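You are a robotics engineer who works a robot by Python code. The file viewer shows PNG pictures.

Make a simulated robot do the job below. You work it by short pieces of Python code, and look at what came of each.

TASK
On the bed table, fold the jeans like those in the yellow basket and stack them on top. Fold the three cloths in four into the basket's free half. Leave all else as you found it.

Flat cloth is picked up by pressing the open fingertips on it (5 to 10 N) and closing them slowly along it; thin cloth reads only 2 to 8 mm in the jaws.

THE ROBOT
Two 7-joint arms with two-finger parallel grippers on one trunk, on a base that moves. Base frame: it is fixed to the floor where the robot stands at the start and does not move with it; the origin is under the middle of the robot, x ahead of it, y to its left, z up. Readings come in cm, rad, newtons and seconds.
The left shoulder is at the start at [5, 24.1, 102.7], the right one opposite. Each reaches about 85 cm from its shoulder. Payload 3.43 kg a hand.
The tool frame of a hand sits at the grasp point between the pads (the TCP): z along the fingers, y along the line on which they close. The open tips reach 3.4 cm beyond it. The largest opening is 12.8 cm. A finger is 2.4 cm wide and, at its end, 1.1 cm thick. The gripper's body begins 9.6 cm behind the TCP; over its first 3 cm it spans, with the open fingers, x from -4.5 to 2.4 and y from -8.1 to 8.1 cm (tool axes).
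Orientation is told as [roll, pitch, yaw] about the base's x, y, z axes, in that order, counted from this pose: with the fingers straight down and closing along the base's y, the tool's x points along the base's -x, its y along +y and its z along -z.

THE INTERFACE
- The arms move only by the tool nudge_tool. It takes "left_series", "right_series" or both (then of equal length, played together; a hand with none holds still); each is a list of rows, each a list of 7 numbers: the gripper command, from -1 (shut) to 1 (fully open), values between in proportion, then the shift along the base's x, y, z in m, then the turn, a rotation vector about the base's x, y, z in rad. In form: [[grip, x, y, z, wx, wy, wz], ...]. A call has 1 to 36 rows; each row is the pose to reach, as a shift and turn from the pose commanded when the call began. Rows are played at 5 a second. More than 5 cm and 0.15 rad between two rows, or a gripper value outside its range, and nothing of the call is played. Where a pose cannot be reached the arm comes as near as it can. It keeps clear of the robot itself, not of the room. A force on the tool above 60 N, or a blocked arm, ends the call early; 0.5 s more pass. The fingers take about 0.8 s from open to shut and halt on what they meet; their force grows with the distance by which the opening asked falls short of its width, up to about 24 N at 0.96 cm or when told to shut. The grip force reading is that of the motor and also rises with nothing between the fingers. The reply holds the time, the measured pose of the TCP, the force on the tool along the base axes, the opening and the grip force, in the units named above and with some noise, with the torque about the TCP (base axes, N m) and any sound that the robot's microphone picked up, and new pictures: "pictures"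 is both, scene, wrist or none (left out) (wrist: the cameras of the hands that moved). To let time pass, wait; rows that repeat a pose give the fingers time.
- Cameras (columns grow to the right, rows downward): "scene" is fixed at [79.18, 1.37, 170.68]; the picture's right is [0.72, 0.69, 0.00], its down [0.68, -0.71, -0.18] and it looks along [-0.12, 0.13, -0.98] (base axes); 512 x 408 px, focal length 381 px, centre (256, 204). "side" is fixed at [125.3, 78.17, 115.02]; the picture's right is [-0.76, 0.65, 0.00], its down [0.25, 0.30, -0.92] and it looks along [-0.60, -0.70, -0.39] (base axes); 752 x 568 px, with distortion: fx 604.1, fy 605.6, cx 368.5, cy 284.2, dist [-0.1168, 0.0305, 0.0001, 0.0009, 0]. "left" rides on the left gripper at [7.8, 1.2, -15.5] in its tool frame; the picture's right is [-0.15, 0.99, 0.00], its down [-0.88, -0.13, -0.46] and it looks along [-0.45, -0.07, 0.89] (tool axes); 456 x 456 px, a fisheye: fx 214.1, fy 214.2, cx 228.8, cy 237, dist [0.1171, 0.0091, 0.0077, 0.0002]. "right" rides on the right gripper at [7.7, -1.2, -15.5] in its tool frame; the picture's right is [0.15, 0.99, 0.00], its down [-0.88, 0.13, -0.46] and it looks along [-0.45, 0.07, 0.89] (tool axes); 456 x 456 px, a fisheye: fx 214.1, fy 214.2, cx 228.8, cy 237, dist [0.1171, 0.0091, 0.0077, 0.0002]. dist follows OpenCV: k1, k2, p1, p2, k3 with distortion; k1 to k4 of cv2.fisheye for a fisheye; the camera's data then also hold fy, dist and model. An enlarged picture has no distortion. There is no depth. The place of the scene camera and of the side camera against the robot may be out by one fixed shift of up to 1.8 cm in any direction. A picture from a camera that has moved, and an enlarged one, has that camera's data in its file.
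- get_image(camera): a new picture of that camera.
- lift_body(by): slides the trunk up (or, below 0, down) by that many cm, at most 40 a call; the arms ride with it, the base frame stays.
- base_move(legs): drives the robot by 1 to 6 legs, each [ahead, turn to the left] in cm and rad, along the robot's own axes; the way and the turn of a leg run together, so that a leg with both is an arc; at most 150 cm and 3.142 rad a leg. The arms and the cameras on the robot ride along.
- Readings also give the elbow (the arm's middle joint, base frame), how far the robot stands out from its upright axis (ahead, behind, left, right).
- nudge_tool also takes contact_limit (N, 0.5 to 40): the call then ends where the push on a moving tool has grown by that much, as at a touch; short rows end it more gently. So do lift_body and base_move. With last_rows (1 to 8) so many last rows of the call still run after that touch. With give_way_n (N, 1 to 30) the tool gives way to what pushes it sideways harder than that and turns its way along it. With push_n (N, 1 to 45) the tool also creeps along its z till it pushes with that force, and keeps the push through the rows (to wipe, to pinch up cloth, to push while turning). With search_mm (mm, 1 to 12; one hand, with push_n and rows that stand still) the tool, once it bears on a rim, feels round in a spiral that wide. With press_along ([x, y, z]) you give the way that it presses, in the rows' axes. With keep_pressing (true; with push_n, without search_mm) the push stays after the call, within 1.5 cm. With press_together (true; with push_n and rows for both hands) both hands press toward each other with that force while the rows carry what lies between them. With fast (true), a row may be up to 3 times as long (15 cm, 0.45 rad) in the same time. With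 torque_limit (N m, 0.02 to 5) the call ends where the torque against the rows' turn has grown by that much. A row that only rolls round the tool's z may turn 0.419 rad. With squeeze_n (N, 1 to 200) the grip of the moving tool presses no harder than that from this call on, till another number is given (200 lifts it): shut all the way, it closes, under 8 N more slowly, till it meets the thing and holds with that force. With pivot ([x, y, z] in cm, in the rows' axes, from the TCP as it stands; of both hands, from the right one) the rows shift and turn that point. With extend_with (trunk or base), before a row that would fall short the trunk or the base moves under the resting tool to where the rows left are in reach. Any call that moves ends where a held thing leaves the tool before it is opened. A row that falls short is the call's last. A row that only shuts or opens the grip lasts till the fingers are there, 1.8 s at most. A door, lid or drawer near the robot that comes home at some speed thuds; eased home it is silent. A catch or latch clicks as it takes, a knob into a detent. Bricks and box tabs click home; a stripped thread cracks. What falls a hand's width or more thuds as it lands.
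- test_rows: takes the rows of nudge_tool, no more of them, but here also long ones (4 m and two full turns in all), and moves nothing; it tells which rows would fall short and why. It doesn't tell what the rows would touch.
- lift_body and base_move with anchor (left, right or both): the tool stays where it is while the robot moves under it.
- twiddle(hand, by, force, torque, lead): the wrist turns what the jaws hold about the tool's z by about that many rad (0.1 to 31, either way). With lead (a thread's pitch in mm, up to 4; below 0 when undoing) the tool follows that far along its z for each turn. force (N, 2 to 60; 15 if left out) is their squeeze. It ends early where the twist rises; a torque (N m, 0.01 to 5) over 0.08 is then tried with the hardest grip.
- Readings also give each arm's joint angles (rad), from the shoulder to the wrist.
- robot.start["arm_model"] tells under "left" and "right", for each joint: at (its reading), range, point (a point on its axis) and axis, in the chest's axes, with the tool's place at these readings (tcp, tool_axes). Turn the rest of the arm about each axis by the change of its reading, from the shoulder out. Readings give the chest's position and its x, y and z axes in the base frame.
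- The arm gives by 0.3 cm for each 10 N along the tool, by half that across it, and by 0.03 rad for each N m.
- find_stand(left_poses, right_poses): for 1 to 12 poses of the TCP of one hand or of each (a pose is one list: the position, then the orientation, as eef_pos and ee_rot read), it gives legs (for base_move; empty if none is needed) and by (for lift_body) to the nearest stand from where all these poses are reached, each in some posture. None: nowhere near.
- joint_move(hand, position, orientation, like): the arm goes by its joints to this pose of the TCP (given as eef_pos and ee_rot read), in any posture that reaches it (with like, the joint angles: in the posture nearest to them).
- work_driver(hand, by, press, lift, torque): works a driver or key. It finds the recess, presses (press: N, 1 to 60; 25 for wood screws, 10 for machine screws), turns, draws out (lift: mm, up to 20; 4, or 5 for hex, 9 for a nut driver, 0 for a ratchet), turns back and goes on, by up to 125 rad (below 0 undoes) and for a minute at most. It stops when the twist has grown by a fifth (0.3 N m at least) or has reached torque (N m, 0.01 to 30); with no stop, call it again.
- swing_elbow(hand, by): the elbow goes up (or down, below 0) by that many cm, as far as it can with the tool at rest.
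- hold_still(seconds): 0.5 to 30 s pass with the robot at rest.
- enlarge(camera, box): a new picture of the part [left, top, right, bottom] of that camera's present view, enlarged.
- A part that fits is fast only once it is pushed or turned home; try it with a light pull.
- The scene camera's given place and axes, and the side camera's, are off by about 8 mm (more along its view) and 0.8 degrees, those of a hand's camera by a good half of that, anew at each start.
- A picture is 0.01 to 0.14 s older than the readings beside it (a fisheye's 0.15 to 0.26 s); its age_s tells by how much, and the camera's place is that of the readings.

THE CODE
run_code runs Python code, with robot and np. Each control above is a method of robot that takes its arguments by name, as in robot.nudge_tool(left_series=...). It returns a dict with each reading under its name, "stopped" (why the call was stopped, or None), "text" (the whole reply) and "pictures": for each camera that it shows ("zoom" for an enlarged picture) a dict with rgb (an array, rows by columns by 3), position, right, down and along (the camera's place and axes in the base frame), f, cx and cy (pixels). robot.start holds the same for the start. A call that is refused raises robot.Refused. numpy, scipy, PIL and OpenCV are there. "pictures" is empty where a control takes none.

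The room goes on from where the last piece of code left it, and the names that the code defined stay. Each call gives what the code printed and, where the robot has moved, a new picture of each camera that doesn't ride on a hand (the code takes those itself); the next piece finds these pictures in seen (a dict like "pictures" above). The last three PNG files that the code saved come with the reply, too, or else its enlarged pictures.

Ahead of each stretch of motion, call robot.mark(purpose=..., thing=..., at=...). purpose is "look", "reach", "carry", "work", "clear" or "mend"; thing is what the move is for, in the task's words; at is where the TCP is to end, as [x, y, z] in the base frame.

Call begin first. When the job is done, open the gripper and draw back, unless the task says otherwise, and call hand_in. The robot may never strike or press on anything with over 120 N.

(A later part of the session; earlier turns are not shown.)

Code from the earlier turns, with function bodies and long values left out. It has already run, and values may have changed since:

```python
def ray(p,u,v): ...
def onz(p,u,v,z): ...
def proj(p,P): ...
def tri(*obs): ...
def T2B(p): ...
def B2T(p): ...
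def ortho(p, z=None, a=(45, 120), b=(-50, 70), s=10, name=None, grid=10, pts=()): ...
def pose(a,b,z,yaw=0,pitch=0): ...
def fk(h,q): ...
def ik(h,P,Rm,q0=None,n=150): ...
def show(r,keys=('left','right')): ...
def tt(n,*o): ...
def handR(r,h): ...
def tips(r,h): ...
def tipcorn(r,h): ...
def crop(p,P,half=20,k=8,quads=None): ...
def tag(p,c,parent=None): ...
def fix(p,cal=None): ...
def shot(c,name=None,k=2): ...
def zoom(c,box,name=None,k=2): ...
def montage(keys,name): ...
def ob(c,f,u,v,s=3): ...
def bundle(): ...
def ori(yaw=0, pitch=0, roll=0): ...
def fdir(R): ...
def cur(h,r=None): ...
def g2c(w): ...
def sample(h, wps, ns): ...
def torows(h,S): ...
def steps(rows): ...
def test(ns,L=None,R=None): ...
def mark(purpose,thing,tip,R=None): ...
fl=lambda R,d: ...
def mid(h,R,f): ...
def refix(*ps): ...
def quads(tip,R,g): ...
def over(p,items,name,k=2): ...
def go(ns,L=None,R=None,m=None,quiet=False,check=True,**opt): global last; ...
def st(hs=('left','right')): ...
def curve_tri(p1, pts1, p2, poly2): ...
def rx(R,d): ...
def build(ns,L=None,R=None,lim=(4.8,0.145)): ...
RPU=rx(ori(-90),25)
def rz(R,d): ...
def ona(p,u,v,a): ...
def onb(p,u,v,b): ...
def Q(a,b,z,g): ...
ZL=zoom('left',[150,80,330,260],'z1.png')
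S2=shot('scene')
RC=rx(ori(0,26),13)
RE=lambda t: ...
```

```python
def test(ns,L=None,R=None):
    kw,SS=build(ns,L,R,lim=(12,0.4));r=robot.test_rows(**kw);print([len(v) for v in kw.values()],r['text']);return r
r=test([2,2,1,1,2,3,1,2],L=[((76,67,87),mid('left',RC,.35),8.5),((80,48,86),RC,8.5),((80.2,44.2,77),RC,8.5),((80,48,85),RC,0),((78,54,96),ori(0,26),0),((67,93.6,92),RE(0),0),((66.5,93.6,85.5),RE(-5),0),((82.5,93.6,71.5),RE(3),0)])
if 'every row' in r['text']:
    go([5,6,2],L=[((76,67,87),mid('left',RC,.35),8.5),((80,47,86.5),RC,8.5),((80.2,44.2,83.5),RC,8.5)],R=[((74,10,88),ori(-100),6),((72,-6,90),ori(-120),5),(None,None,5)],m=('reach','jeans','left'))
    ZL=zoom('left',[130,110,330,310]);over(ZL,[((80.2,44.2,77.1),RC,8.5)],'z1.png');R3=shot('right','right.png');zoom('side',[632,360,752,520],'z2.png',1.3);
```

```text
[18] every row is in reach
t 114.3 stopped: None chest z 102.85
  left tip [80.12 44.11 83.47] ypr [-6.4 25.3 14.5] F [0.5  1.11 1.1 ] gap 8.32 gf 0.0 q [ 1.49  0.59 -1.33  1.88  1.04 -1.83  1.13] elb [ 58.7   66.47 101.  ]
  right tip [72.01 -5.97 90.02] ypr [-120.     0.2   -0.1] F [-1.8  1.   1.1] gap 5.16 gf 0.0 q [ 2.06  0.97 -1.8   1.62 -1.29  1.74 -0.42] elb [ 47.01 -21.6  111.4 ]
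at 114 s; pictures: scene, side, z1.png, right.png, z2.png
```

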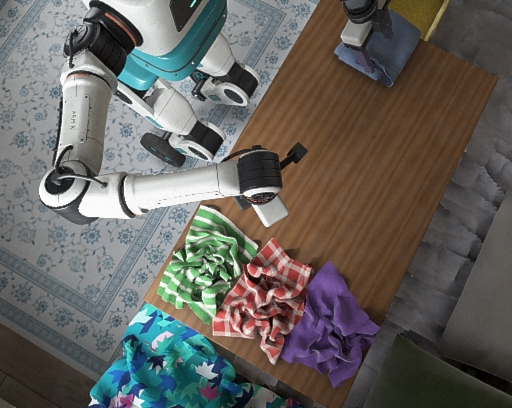

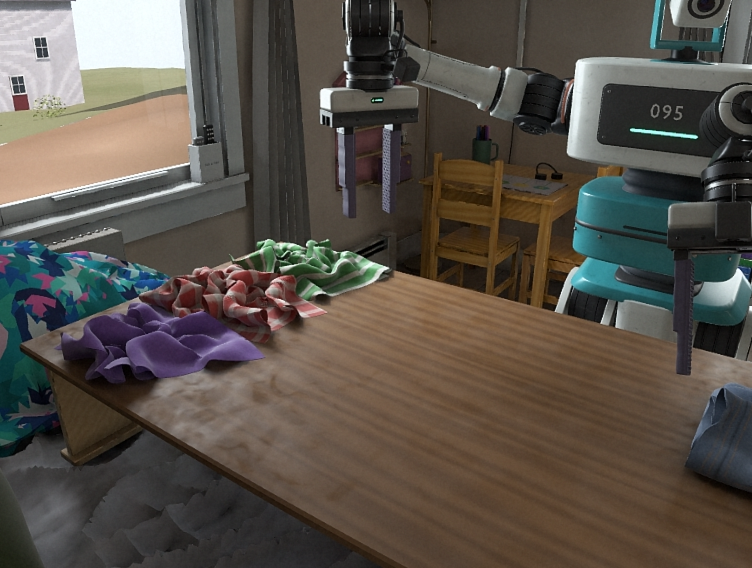

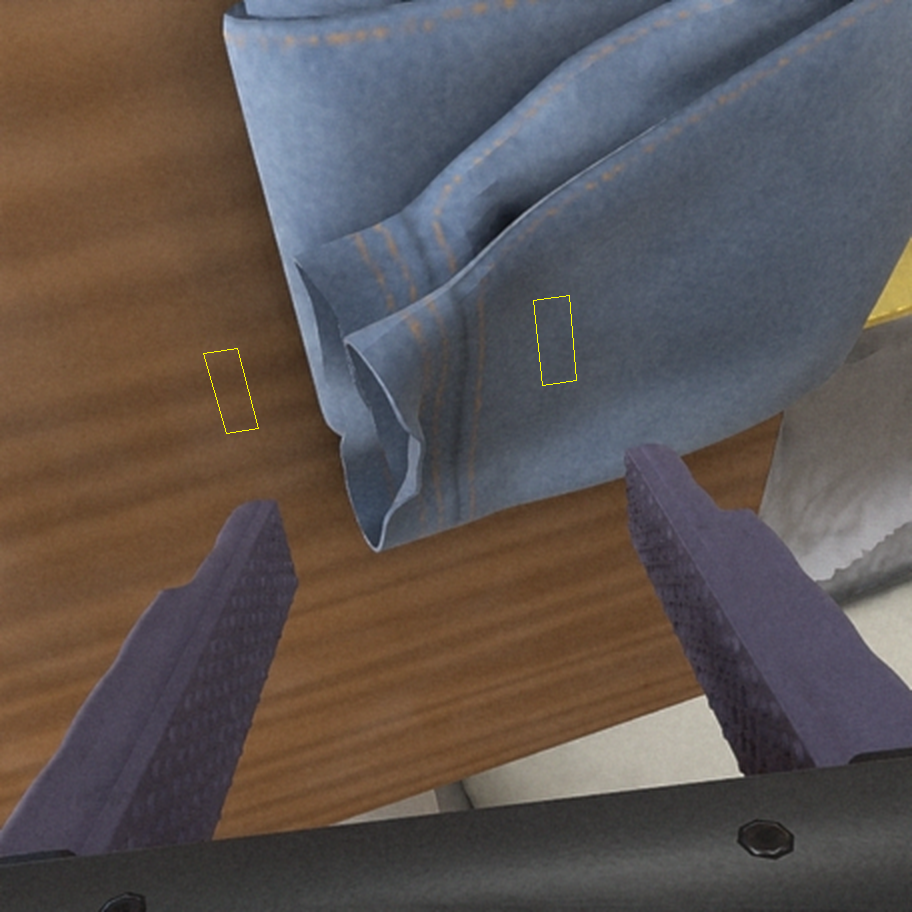

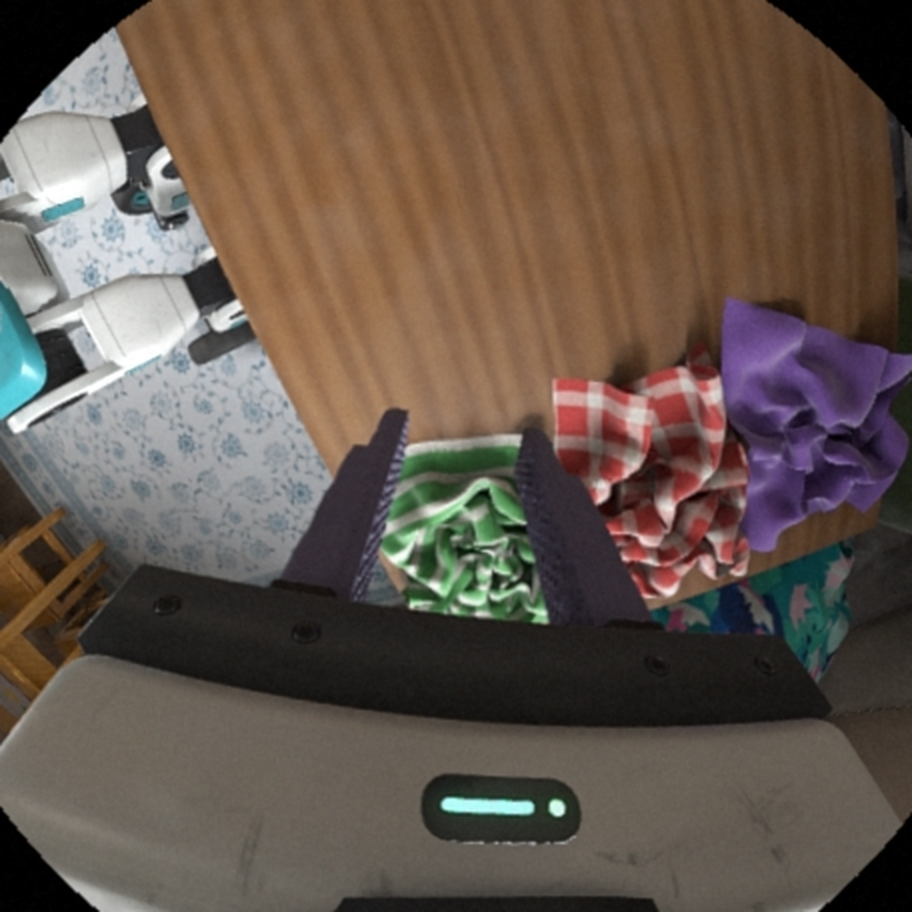

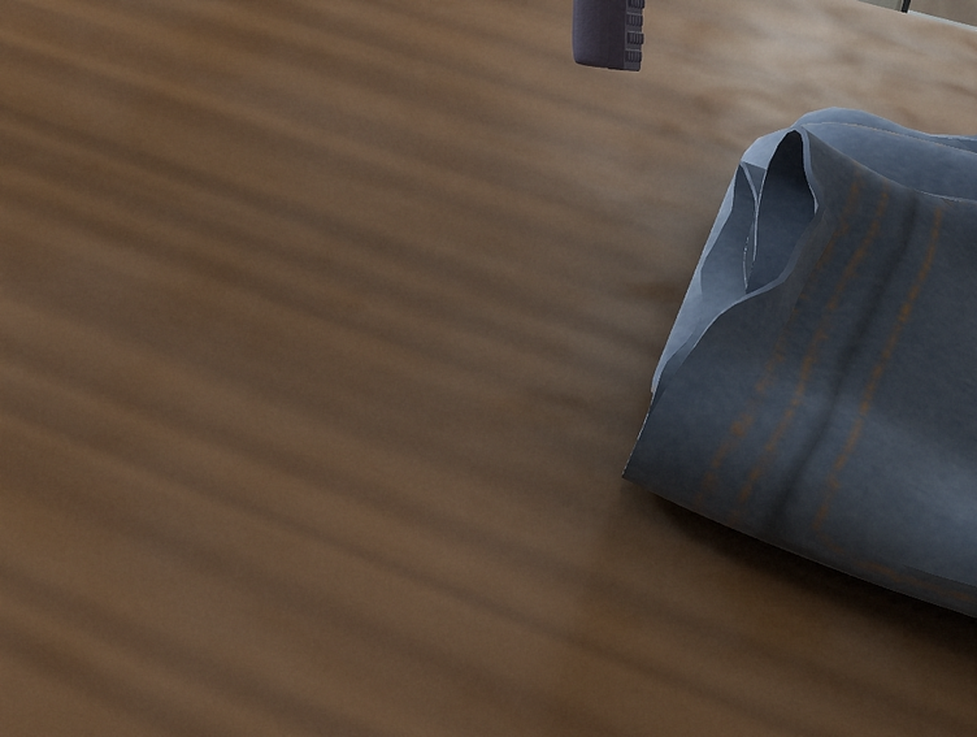

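```python
def IP(I,g,t,gc=None):
    c=np.array([0,np.cos(np.radians(t)),np.sin(np.radians(t))]);return (np.array(I)-g/2*c,rx(ori(0,26),t),g if gc is None else gc)
go([5],L=[IP((80.2,48.5,78.4),8.5,10)],m=('reach','jeans'),quiet=True)
I=np.array([80.2,48.5,78.4])
go([4,3,3,2,2,2],L=[(None,None,None),IP(I,6.5,12.5),IP(I,4.6,17),IP(I,3.4,21),IP(I,2.6,23,1.5),IP(I,2.4,23,0)],push_n=7,press_along=[0,0,-1])
ZL=zoom('left',[130,110,330,310],'z1.png');zoom('side',[632,360,752,520],'z2.png',1.3);
```

```text
t 119.1 stopped: None chest z 102.84
  left tip [80.23 47.25 77.24] ypr [-10.7  24.1  25. ] F [ 0.63 -1.51  6.5 ] gap 2.12 gf 23.5 q [ 1.39  0.58 -1.46  1.87  0.86 -1.83  1.12] elb [58.43 66.23 98.2 ]
at 120 s; pictures: scene, side, z1.png, z2.png
```

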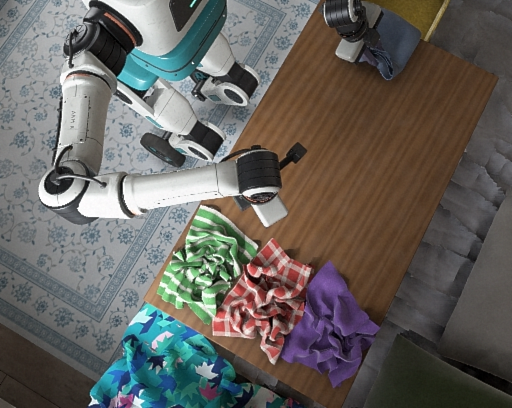

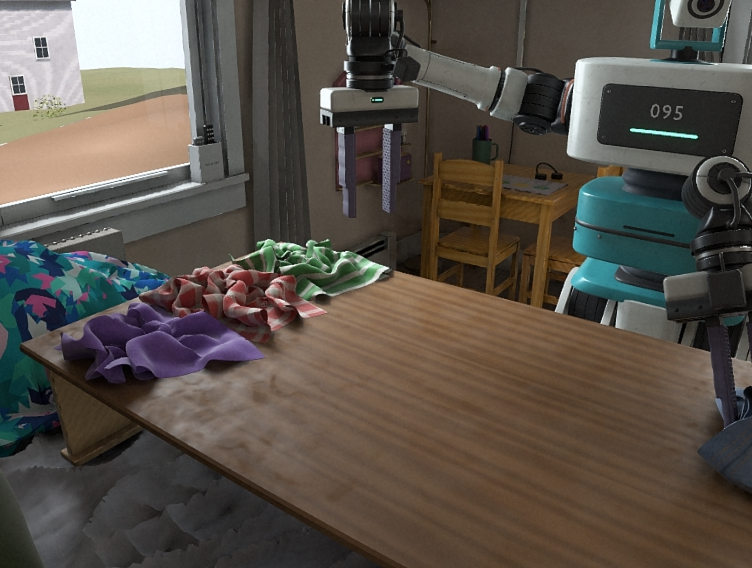

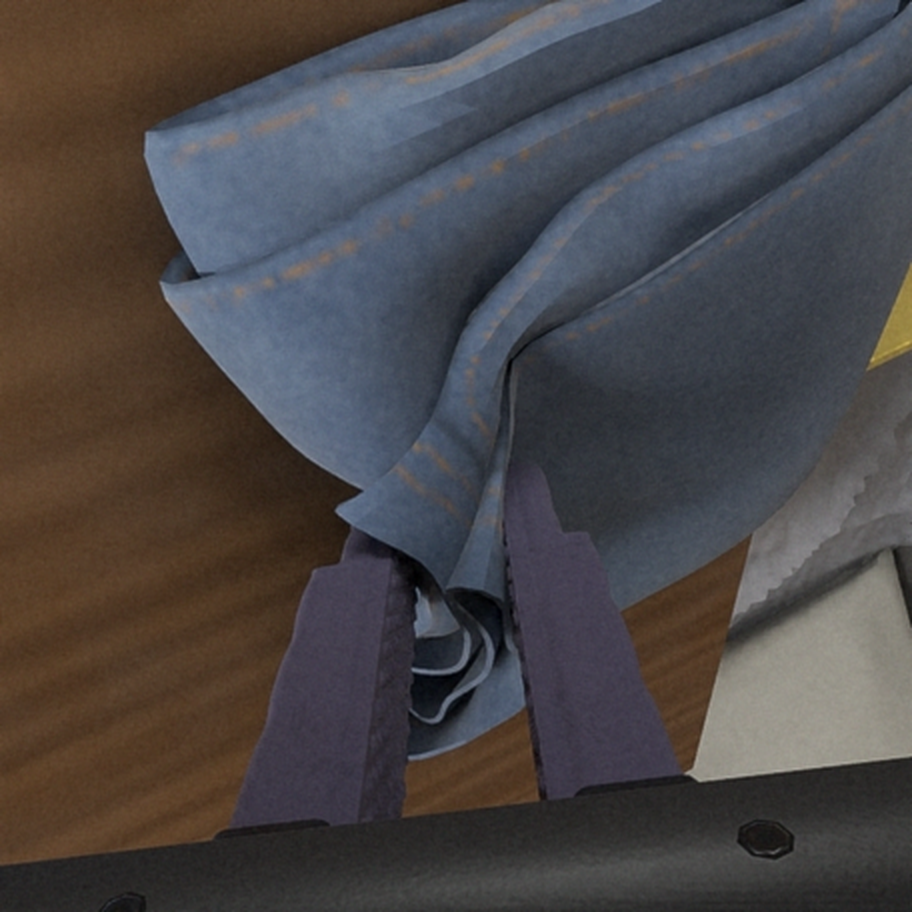

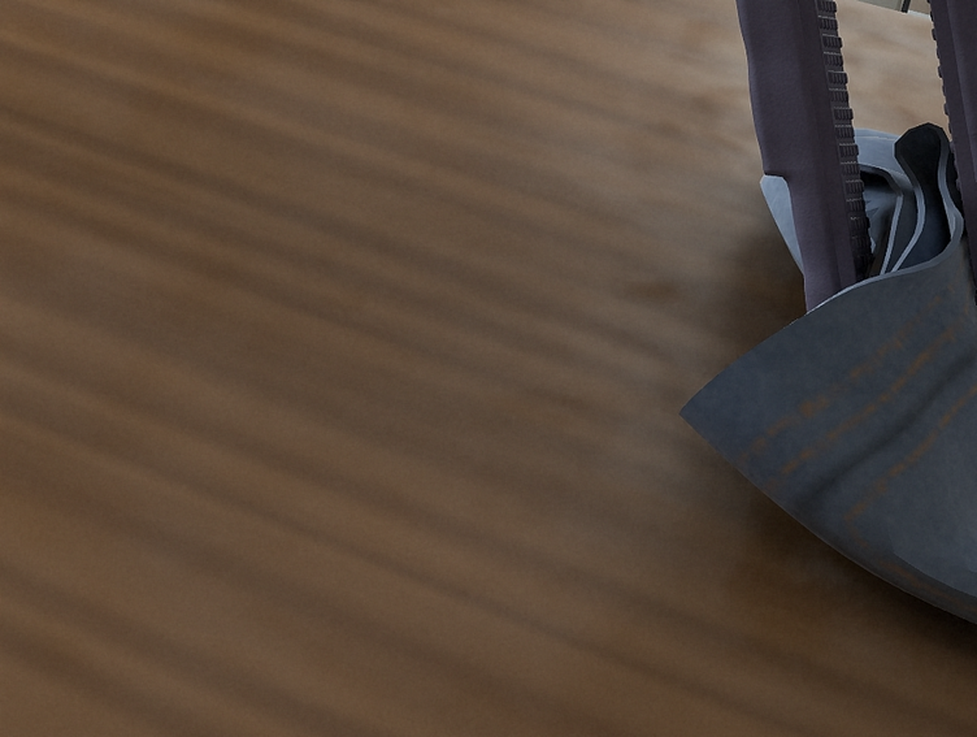

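```python
go([2,4,5],L=[((80.2,47.3,79.5),None,0),((80,48,87),rx(ori(0,26),15),0),((79,50,96),rx(ori(0,26),4),0)],m=('carry','jeans'))
L3=shot('left','left.png');R3=shot('right','right.png');zoom('side',[572,150,752,520],'z2.png',1.3);
```

```text
t 122.6 stopped: None chest z 102.73
  left tip [79.02 50.11 95.68] ypr [-2.2 25.7  4.7] F [ 0.15  0.17 -2.  ] gap 2.03 gf 21.5 q [ 1.72  0.81 -1.19  1.85  1.37 -1.84  0.96] elb [ 54.34  72.2  106.9 ]
at 123 s; pictures: scene, side, left.png, right.png, z2.png
```

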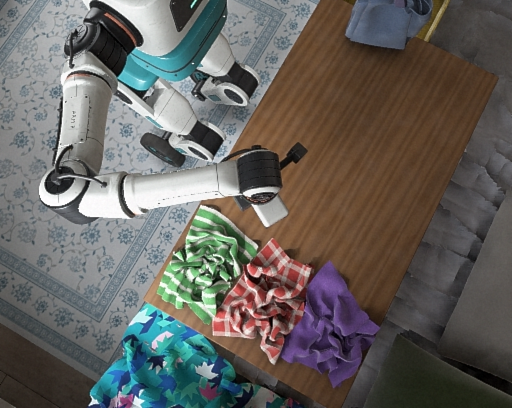

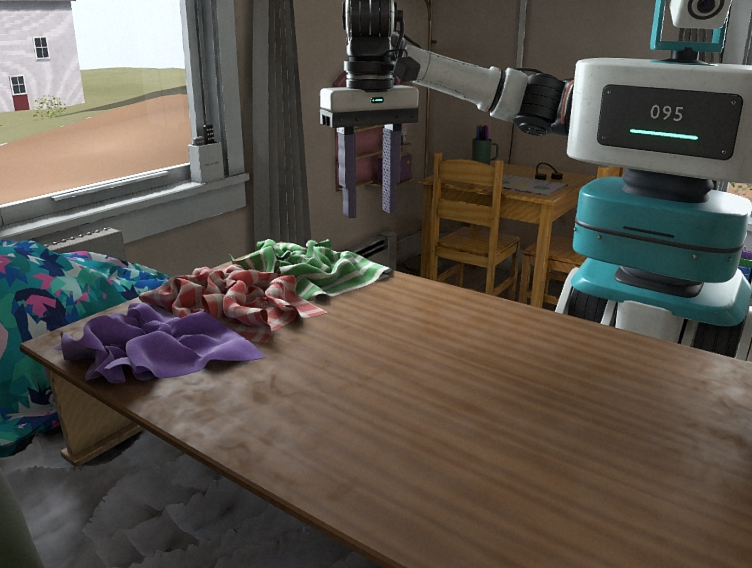

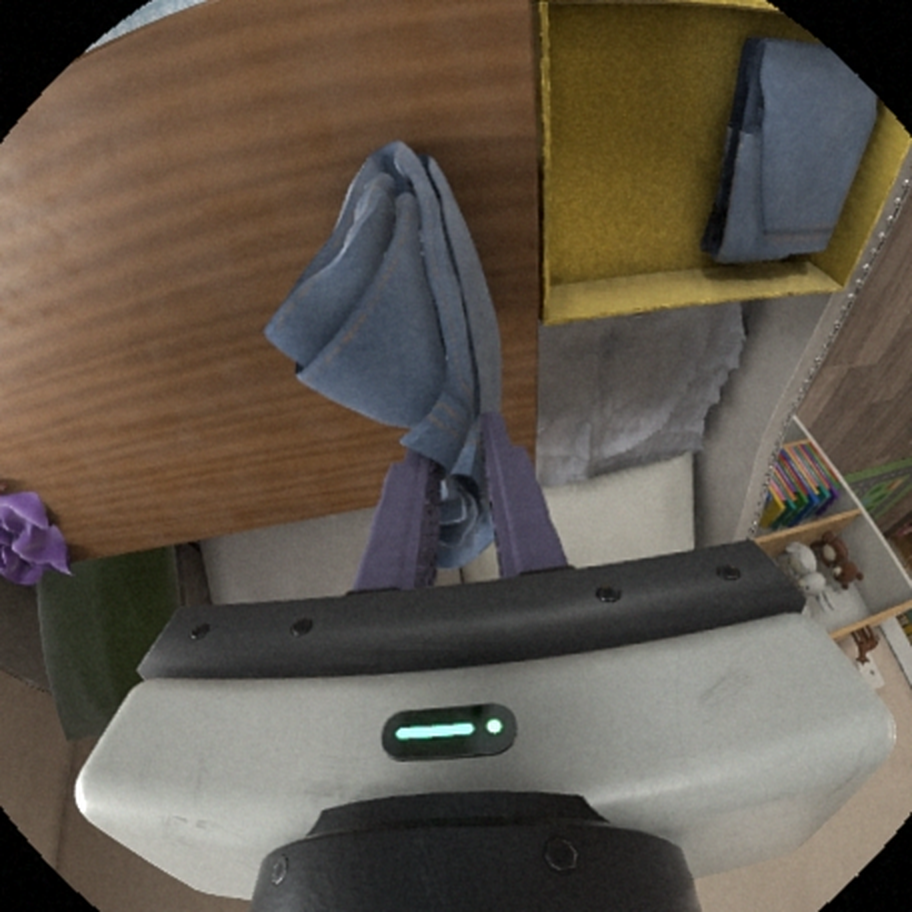

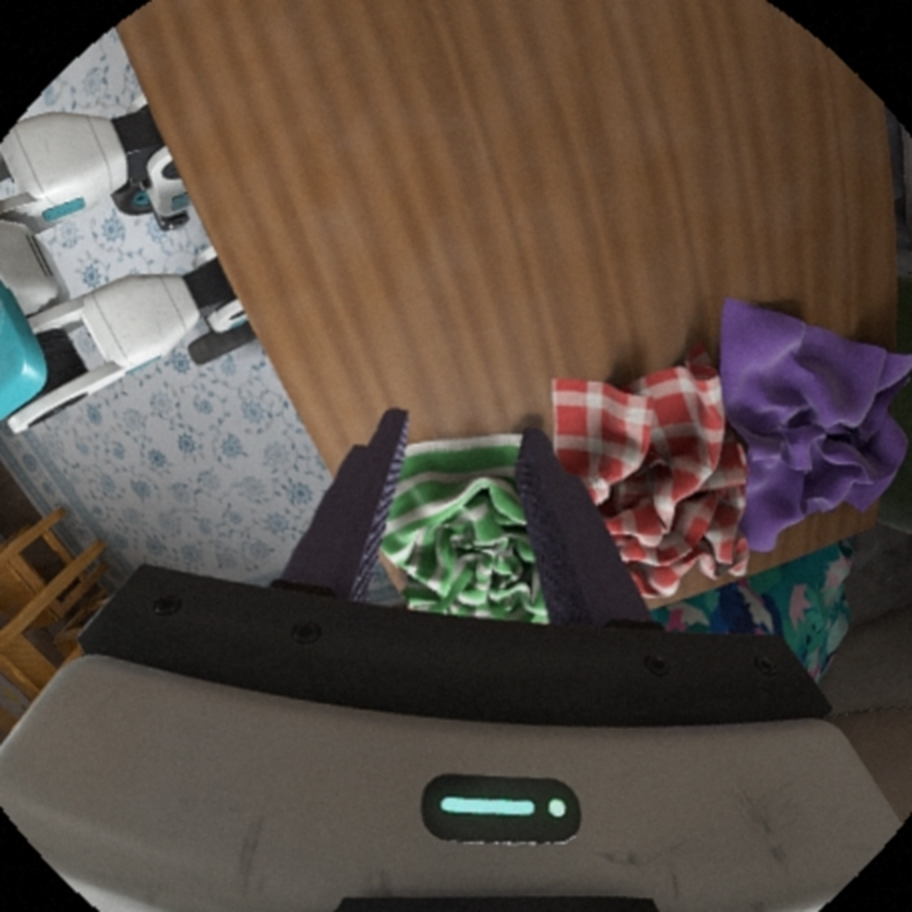

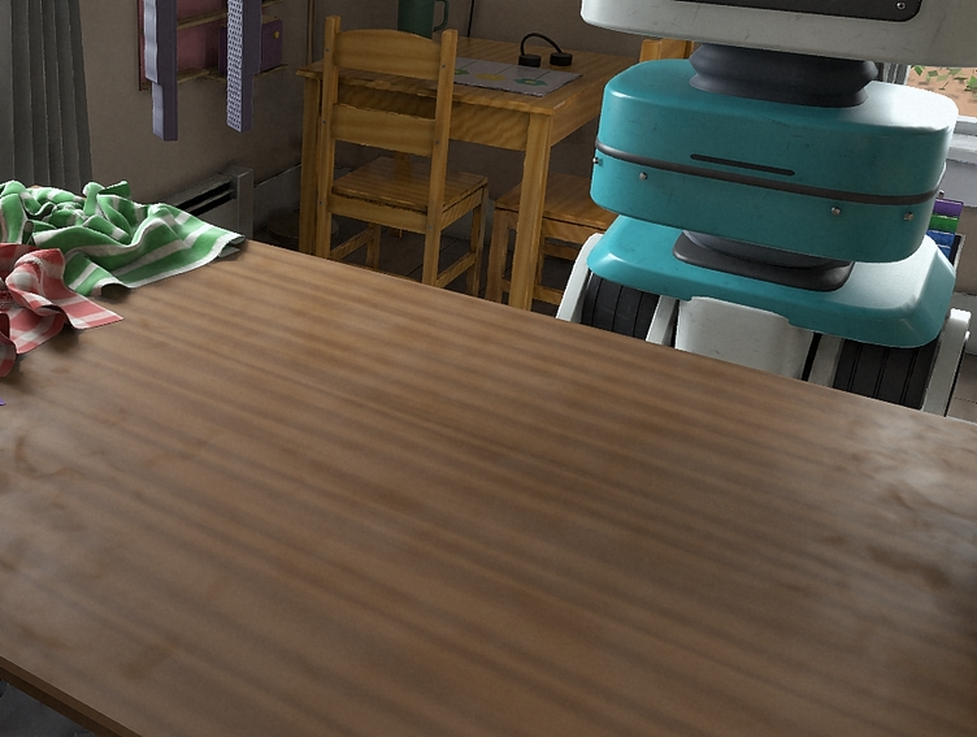

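```python
ZS=zoom('scene',[335,0,445,88],'z1.png',2);ZL=zoom('left',[110,50,290,250],'z2.png')
S2=shot('scene');ortho(S2,z=78,name='o.png',a=(60,100),b=(35,70),s=22,grid=5)
```

```text
at 123 s; pictures: z1.png, z2.png, o.png
```

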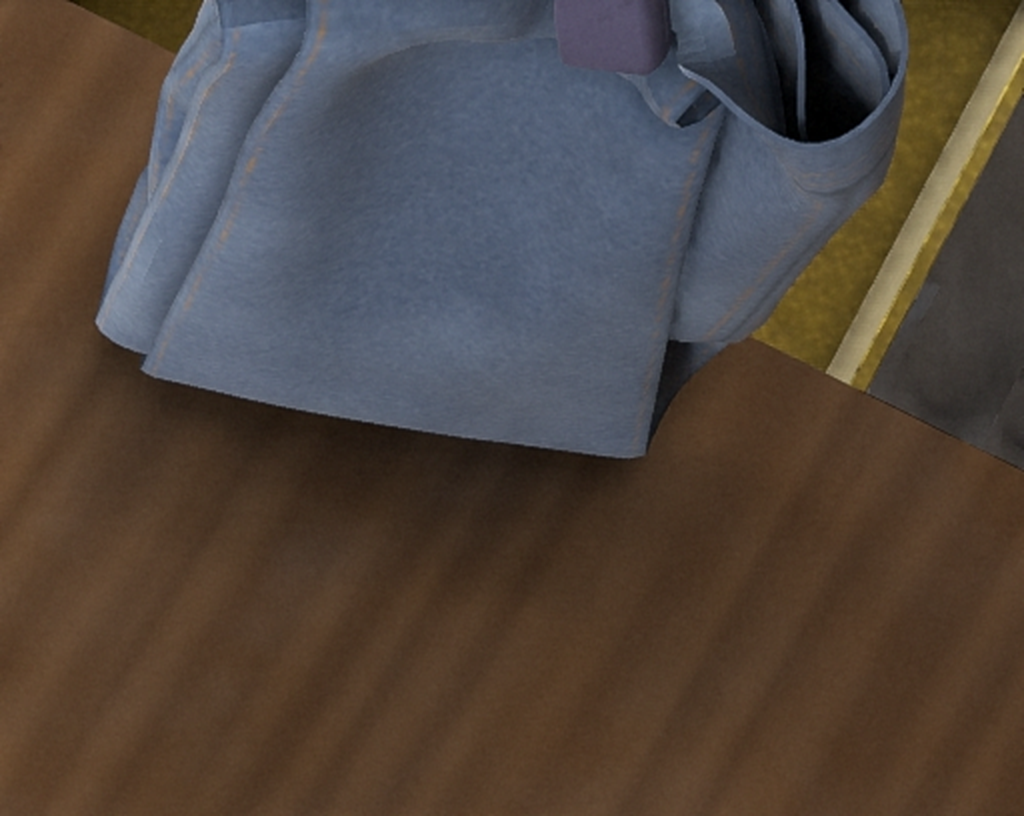

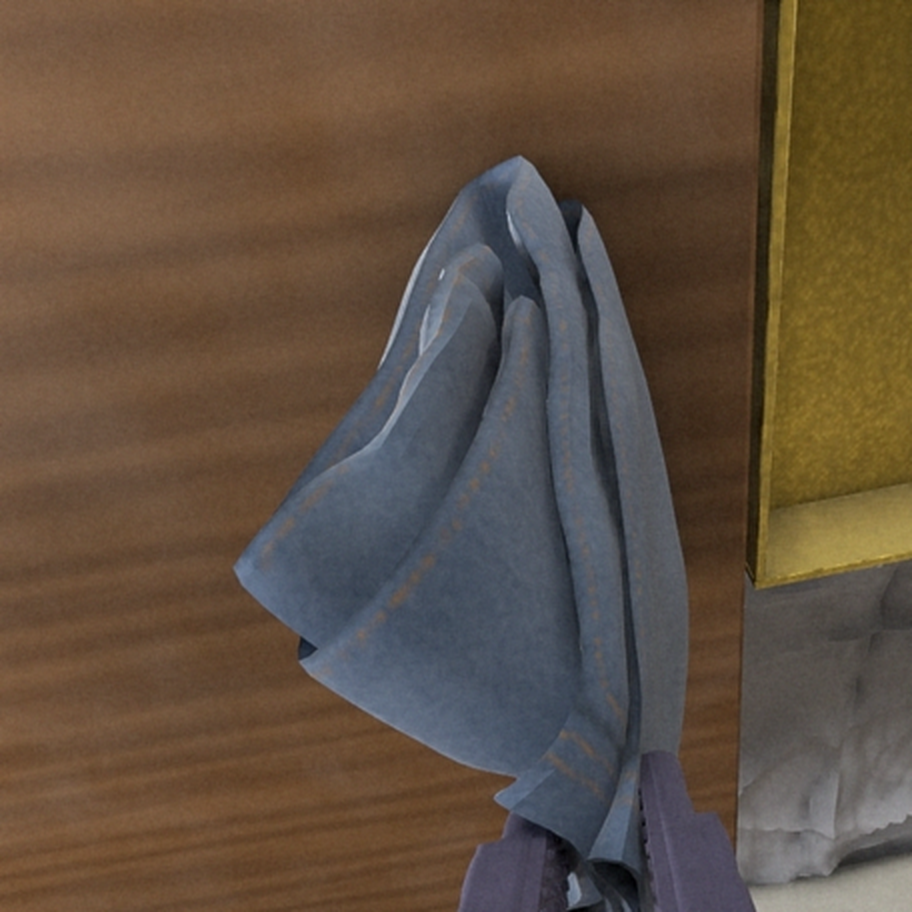

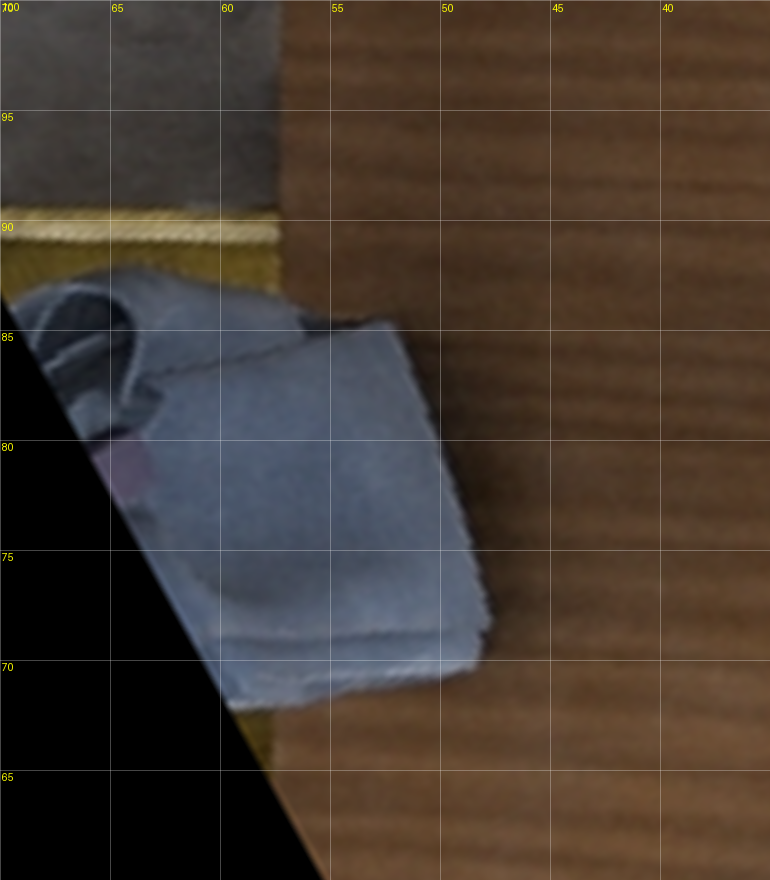

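```python
tt('near corner',(ZS,100/2,322/2),(ZL,520/2,160/2))
go([3,6,6,3],L=[((78.5,52,98.5),rx(ori(0,26),2),0),((74,72,97.5),rz(ori(0,26),42),0),((68.5,91,94),RE(0),0),((67.5,93.6,90),RE(-3),0)],m=('carry','jeans'))
L3=shot('left','left.png');ZL=zoom('left',[110,50,310,270],'z2.png')
```

```text
near corner [69.51 51.75 73.74] [0.21, 0.21]
t 127.5 stopped: None chest z 102.73
  left tip [67.52 93.68 90.  ] ypr [88.9 26.   3. ] F [ 0.28 -0.9  -0.7 ] gap 1.57 gf 21.0 q [ 1.75  1.36 -1.41  1.4   1.06 -1.93  1.45] elb [ 40.3   81.24 104.5 ]
at 128 s; pictures: scene, side, left.png, z2.png
```

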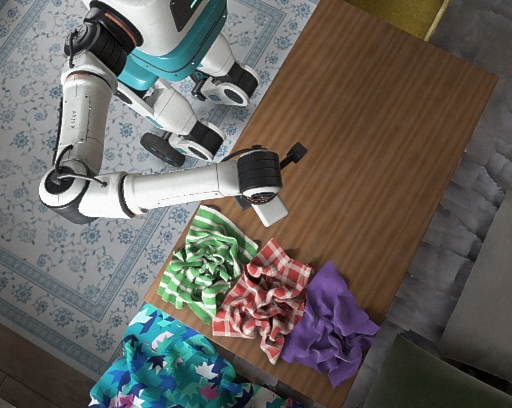

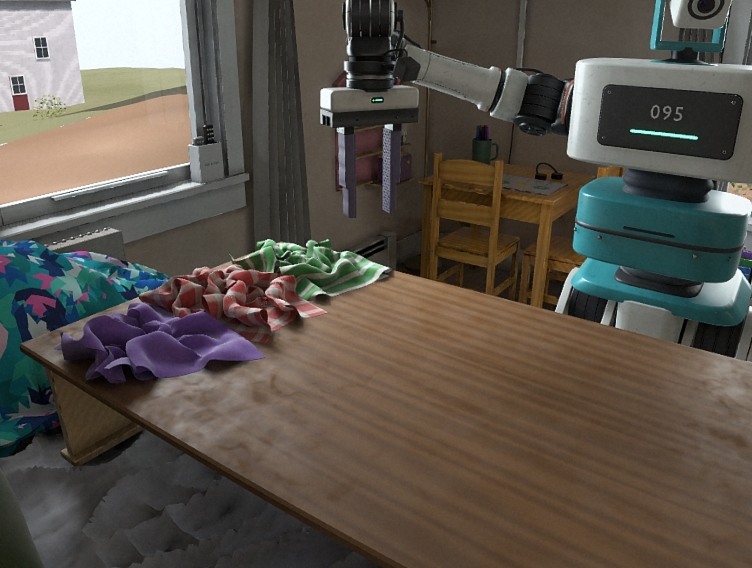

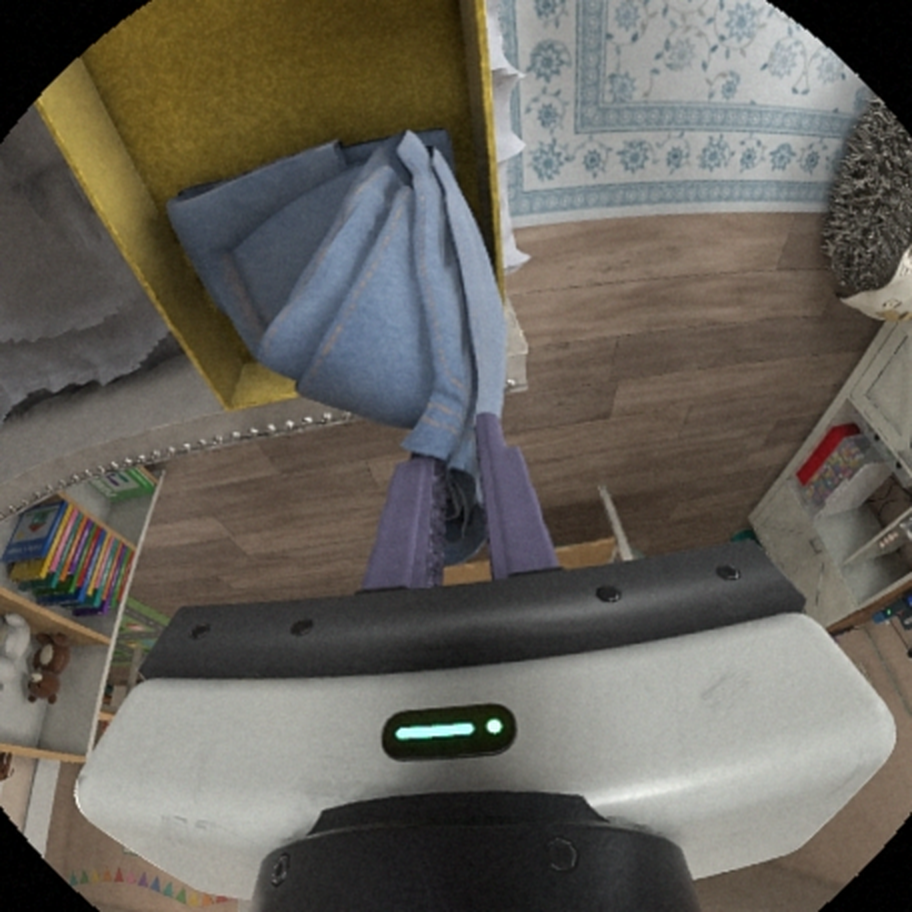

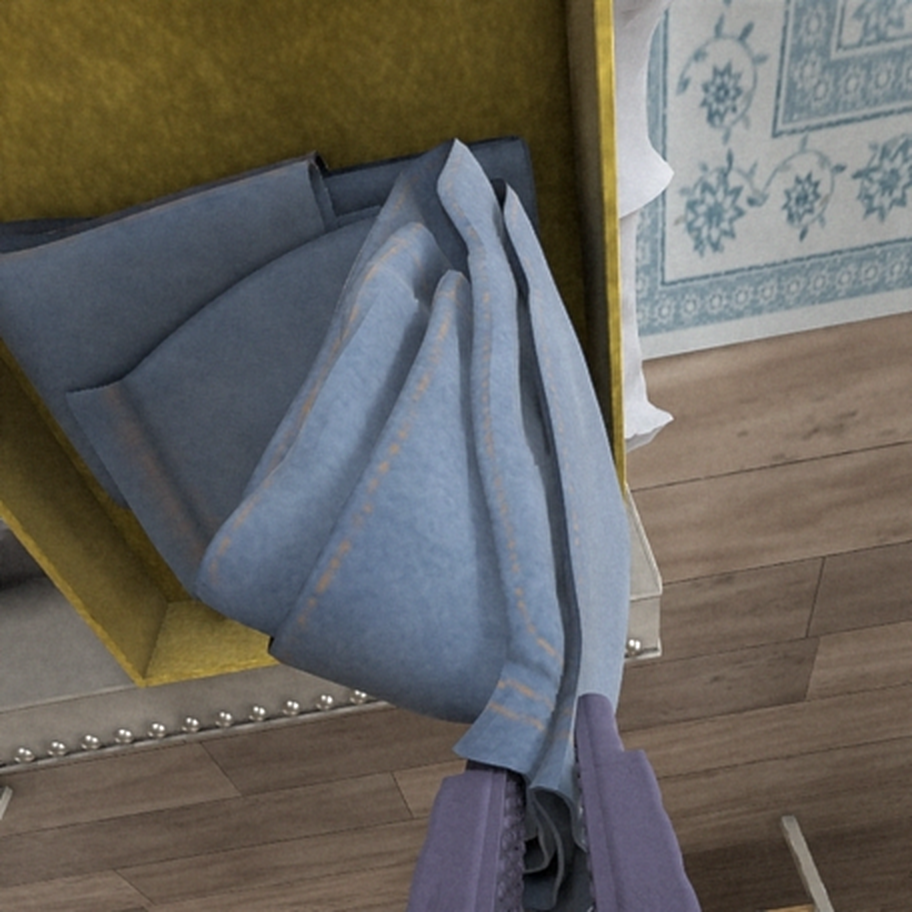

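```python
for z in (68.5,69.5,70.5): print(z,B2T(onz(ZL,457/2,140/2,z)),B2T(onz(ZL,507/2,183/2,z)))
print('stack corner',B2T(onz(ZL,524/2,139/2,66.8)),'hem',B2T(onz(ZL,310/2,160/2,67)),'waist',B2T(onz(ZL,68/2,393/2,67.5)))
print(B2T(ZL['position']))
```

```text
68.5 [66.99 83.98 68.5 ] [65.35 85.48 68.5 ]
69.5 [66.99 83.81 69.5 ] [65.4  85.27 69.5 ]
70.5 [66.99 83.65 70.5 ] [65.45 85.06 70.5 ]
stack corner [64.38 84.63 66.8 ] hem [72.73 83.96 67.  ] waist [86.43 89.91 67.5 ]
[ 67.12  78.01 103.92]
at 128 s; pictures: none, as the robot has not moved
```

```python
go([2,3,3,3,2],L=[((68,93.7,88),RE(-6),0),((73,93.7,84.5),RE(-8),0),((78.5,93.7,79.5),RE(-3),0),((82.2,93.7,75),RE(3),0),((84,93.7,72),RE(7),0)],m=('carry','jeans'))
L3=shot('left','left.png');ortho(L3,z=69.5,a=(56,96),b=(72,110),s=22,name='o.png',grid=2)
```

```text
t 131.2 stopped: None chest z 102.69
  left tip [83.86 93.66 72.08] ypr [93.6 25.8 -7.3] F [-0.57  0.57  3.9 ] gap 1.54 gf 20.6 q [ 1.42  0.92 -1.52  0.71  1.12 -1.29  1.51] elb [52.24 74.41 99.7 ]
at 131 s; pictures: scene, side, left.png, o.png
```

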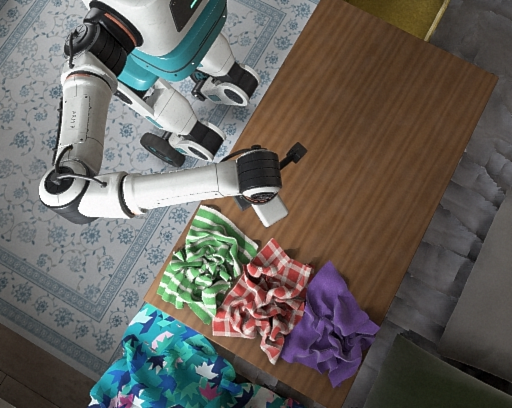

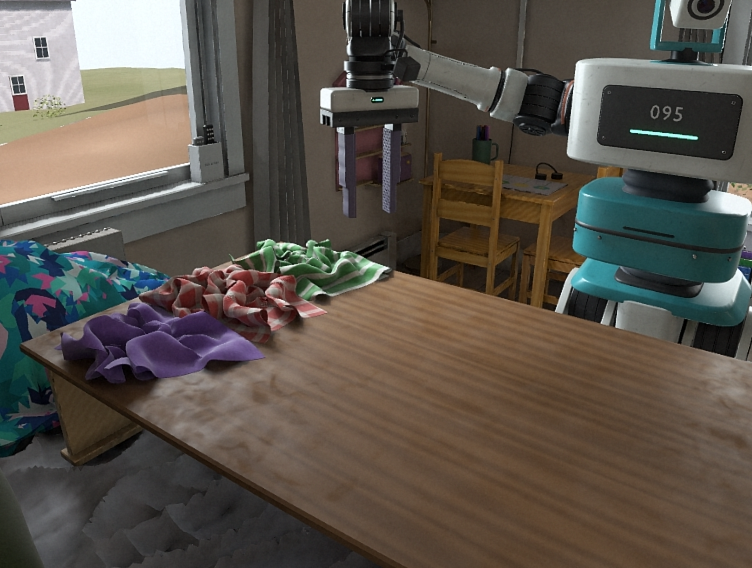

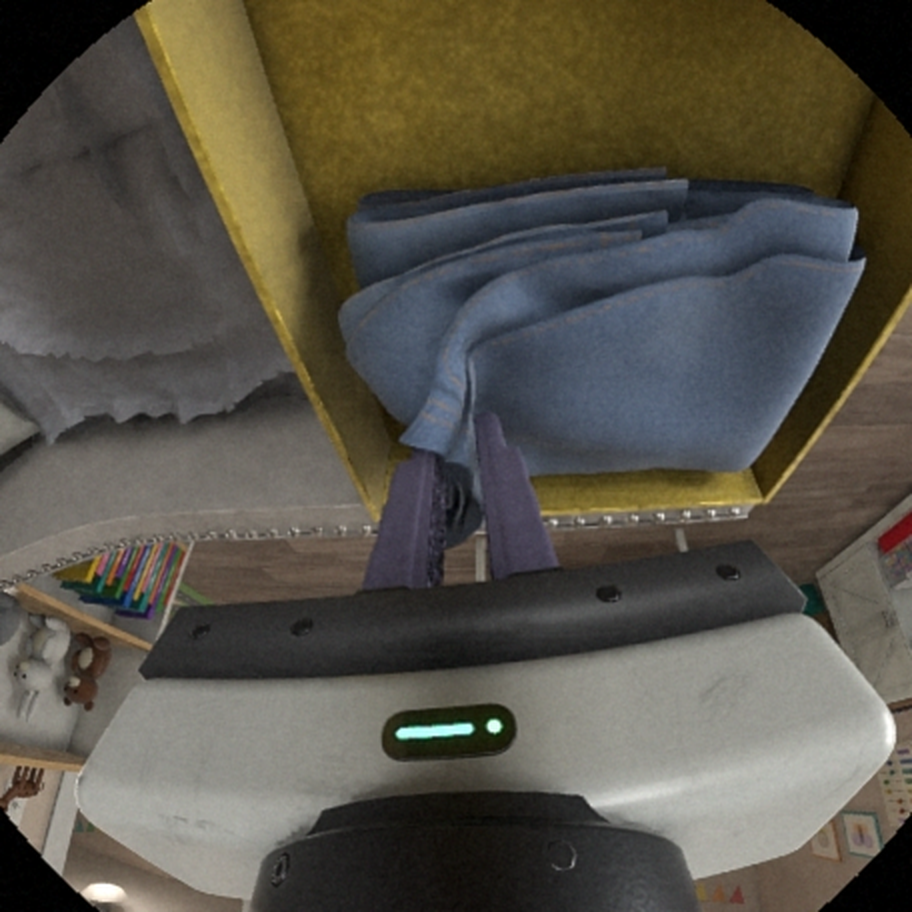

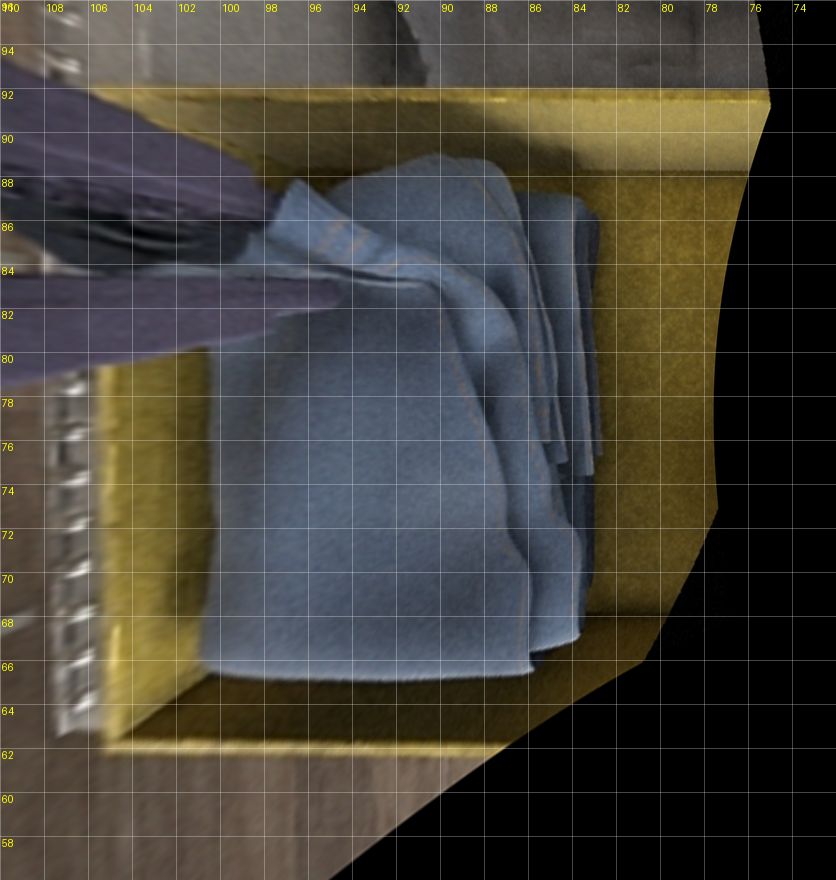

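```python
go([3,3,4],L=[((85.2,93.7,72.2),RE(9),4.5),((85.8,92,77),RE(12),4.5),((80,84,85),rz(ori(0,18),70),4.5)],m=('clear','jeans'))
L3=shot('left','left.png');ortho(L3,z=70,a=(56,96),b=(72,110),s=22,name='o.png',grid=2)
```

```text
t 133.7 stopped: None chest z 102.67
  left tip [80.08 84.   84.97] ypr [69.6 18.  -0.5] F [ 1.24  0.39 -0.8 ] gap 4.55 gf 0.0 q [ 1.67  1.11 -1.46  1.22  1.24 -1.69  1.29] elb [ 47.62  78.03 104.5 ]
at 134 s; pictures: scene, side, left.png, o.png
```

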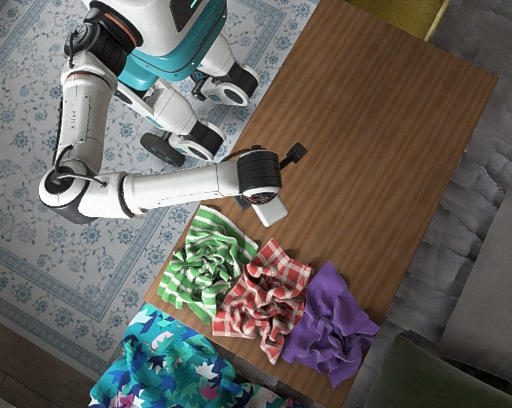

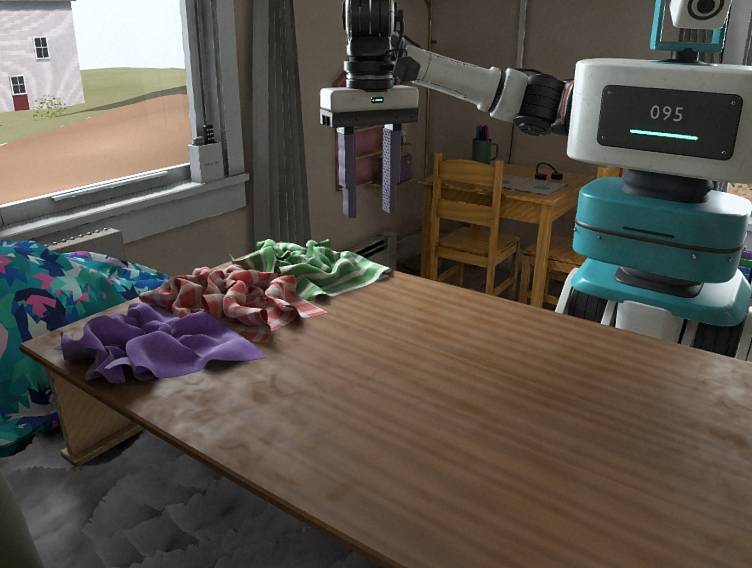

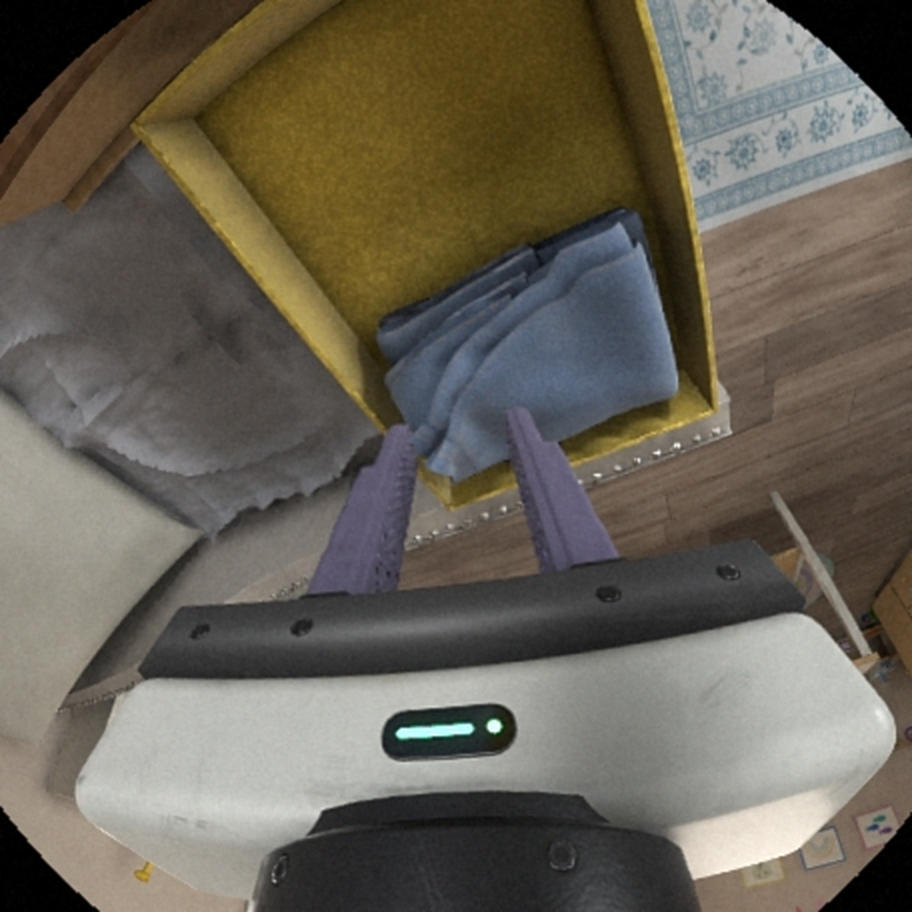

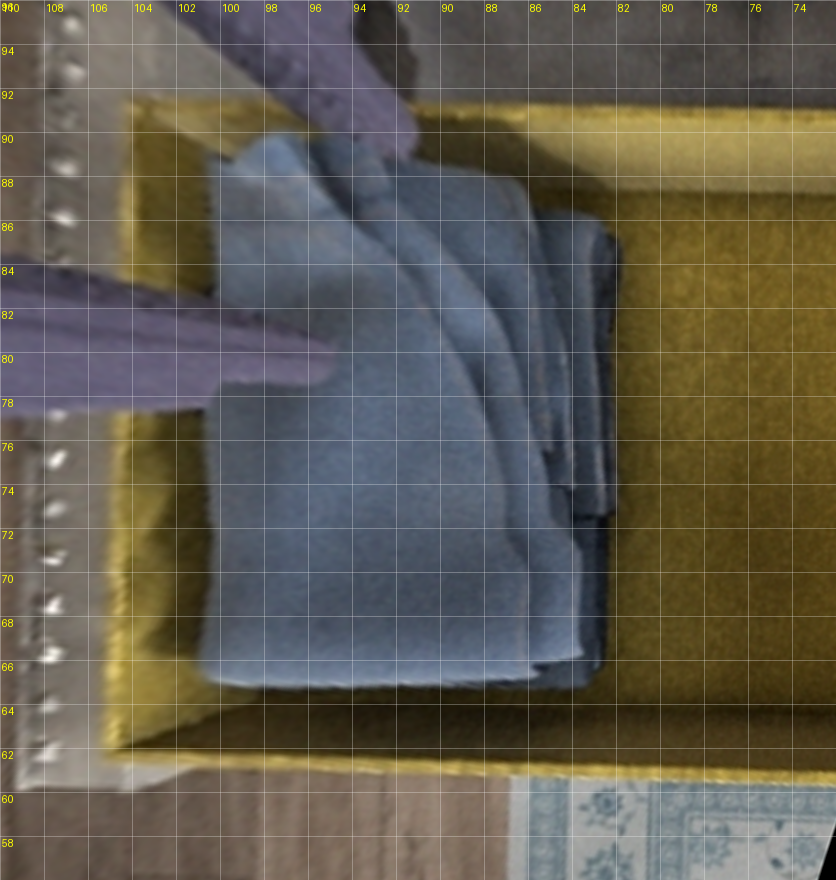

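```python
ZL=zoom('left',[175,150,285,260],'z1.png');print(B2T(ZL['position']))
R3=shot('right');print(proj(R3,T2B([87,92,75])))
```

```text
[ 74.23  71.75 100.88]
[[ 103.27 -321.31]]
at 134 s; pictures: z1.png
```

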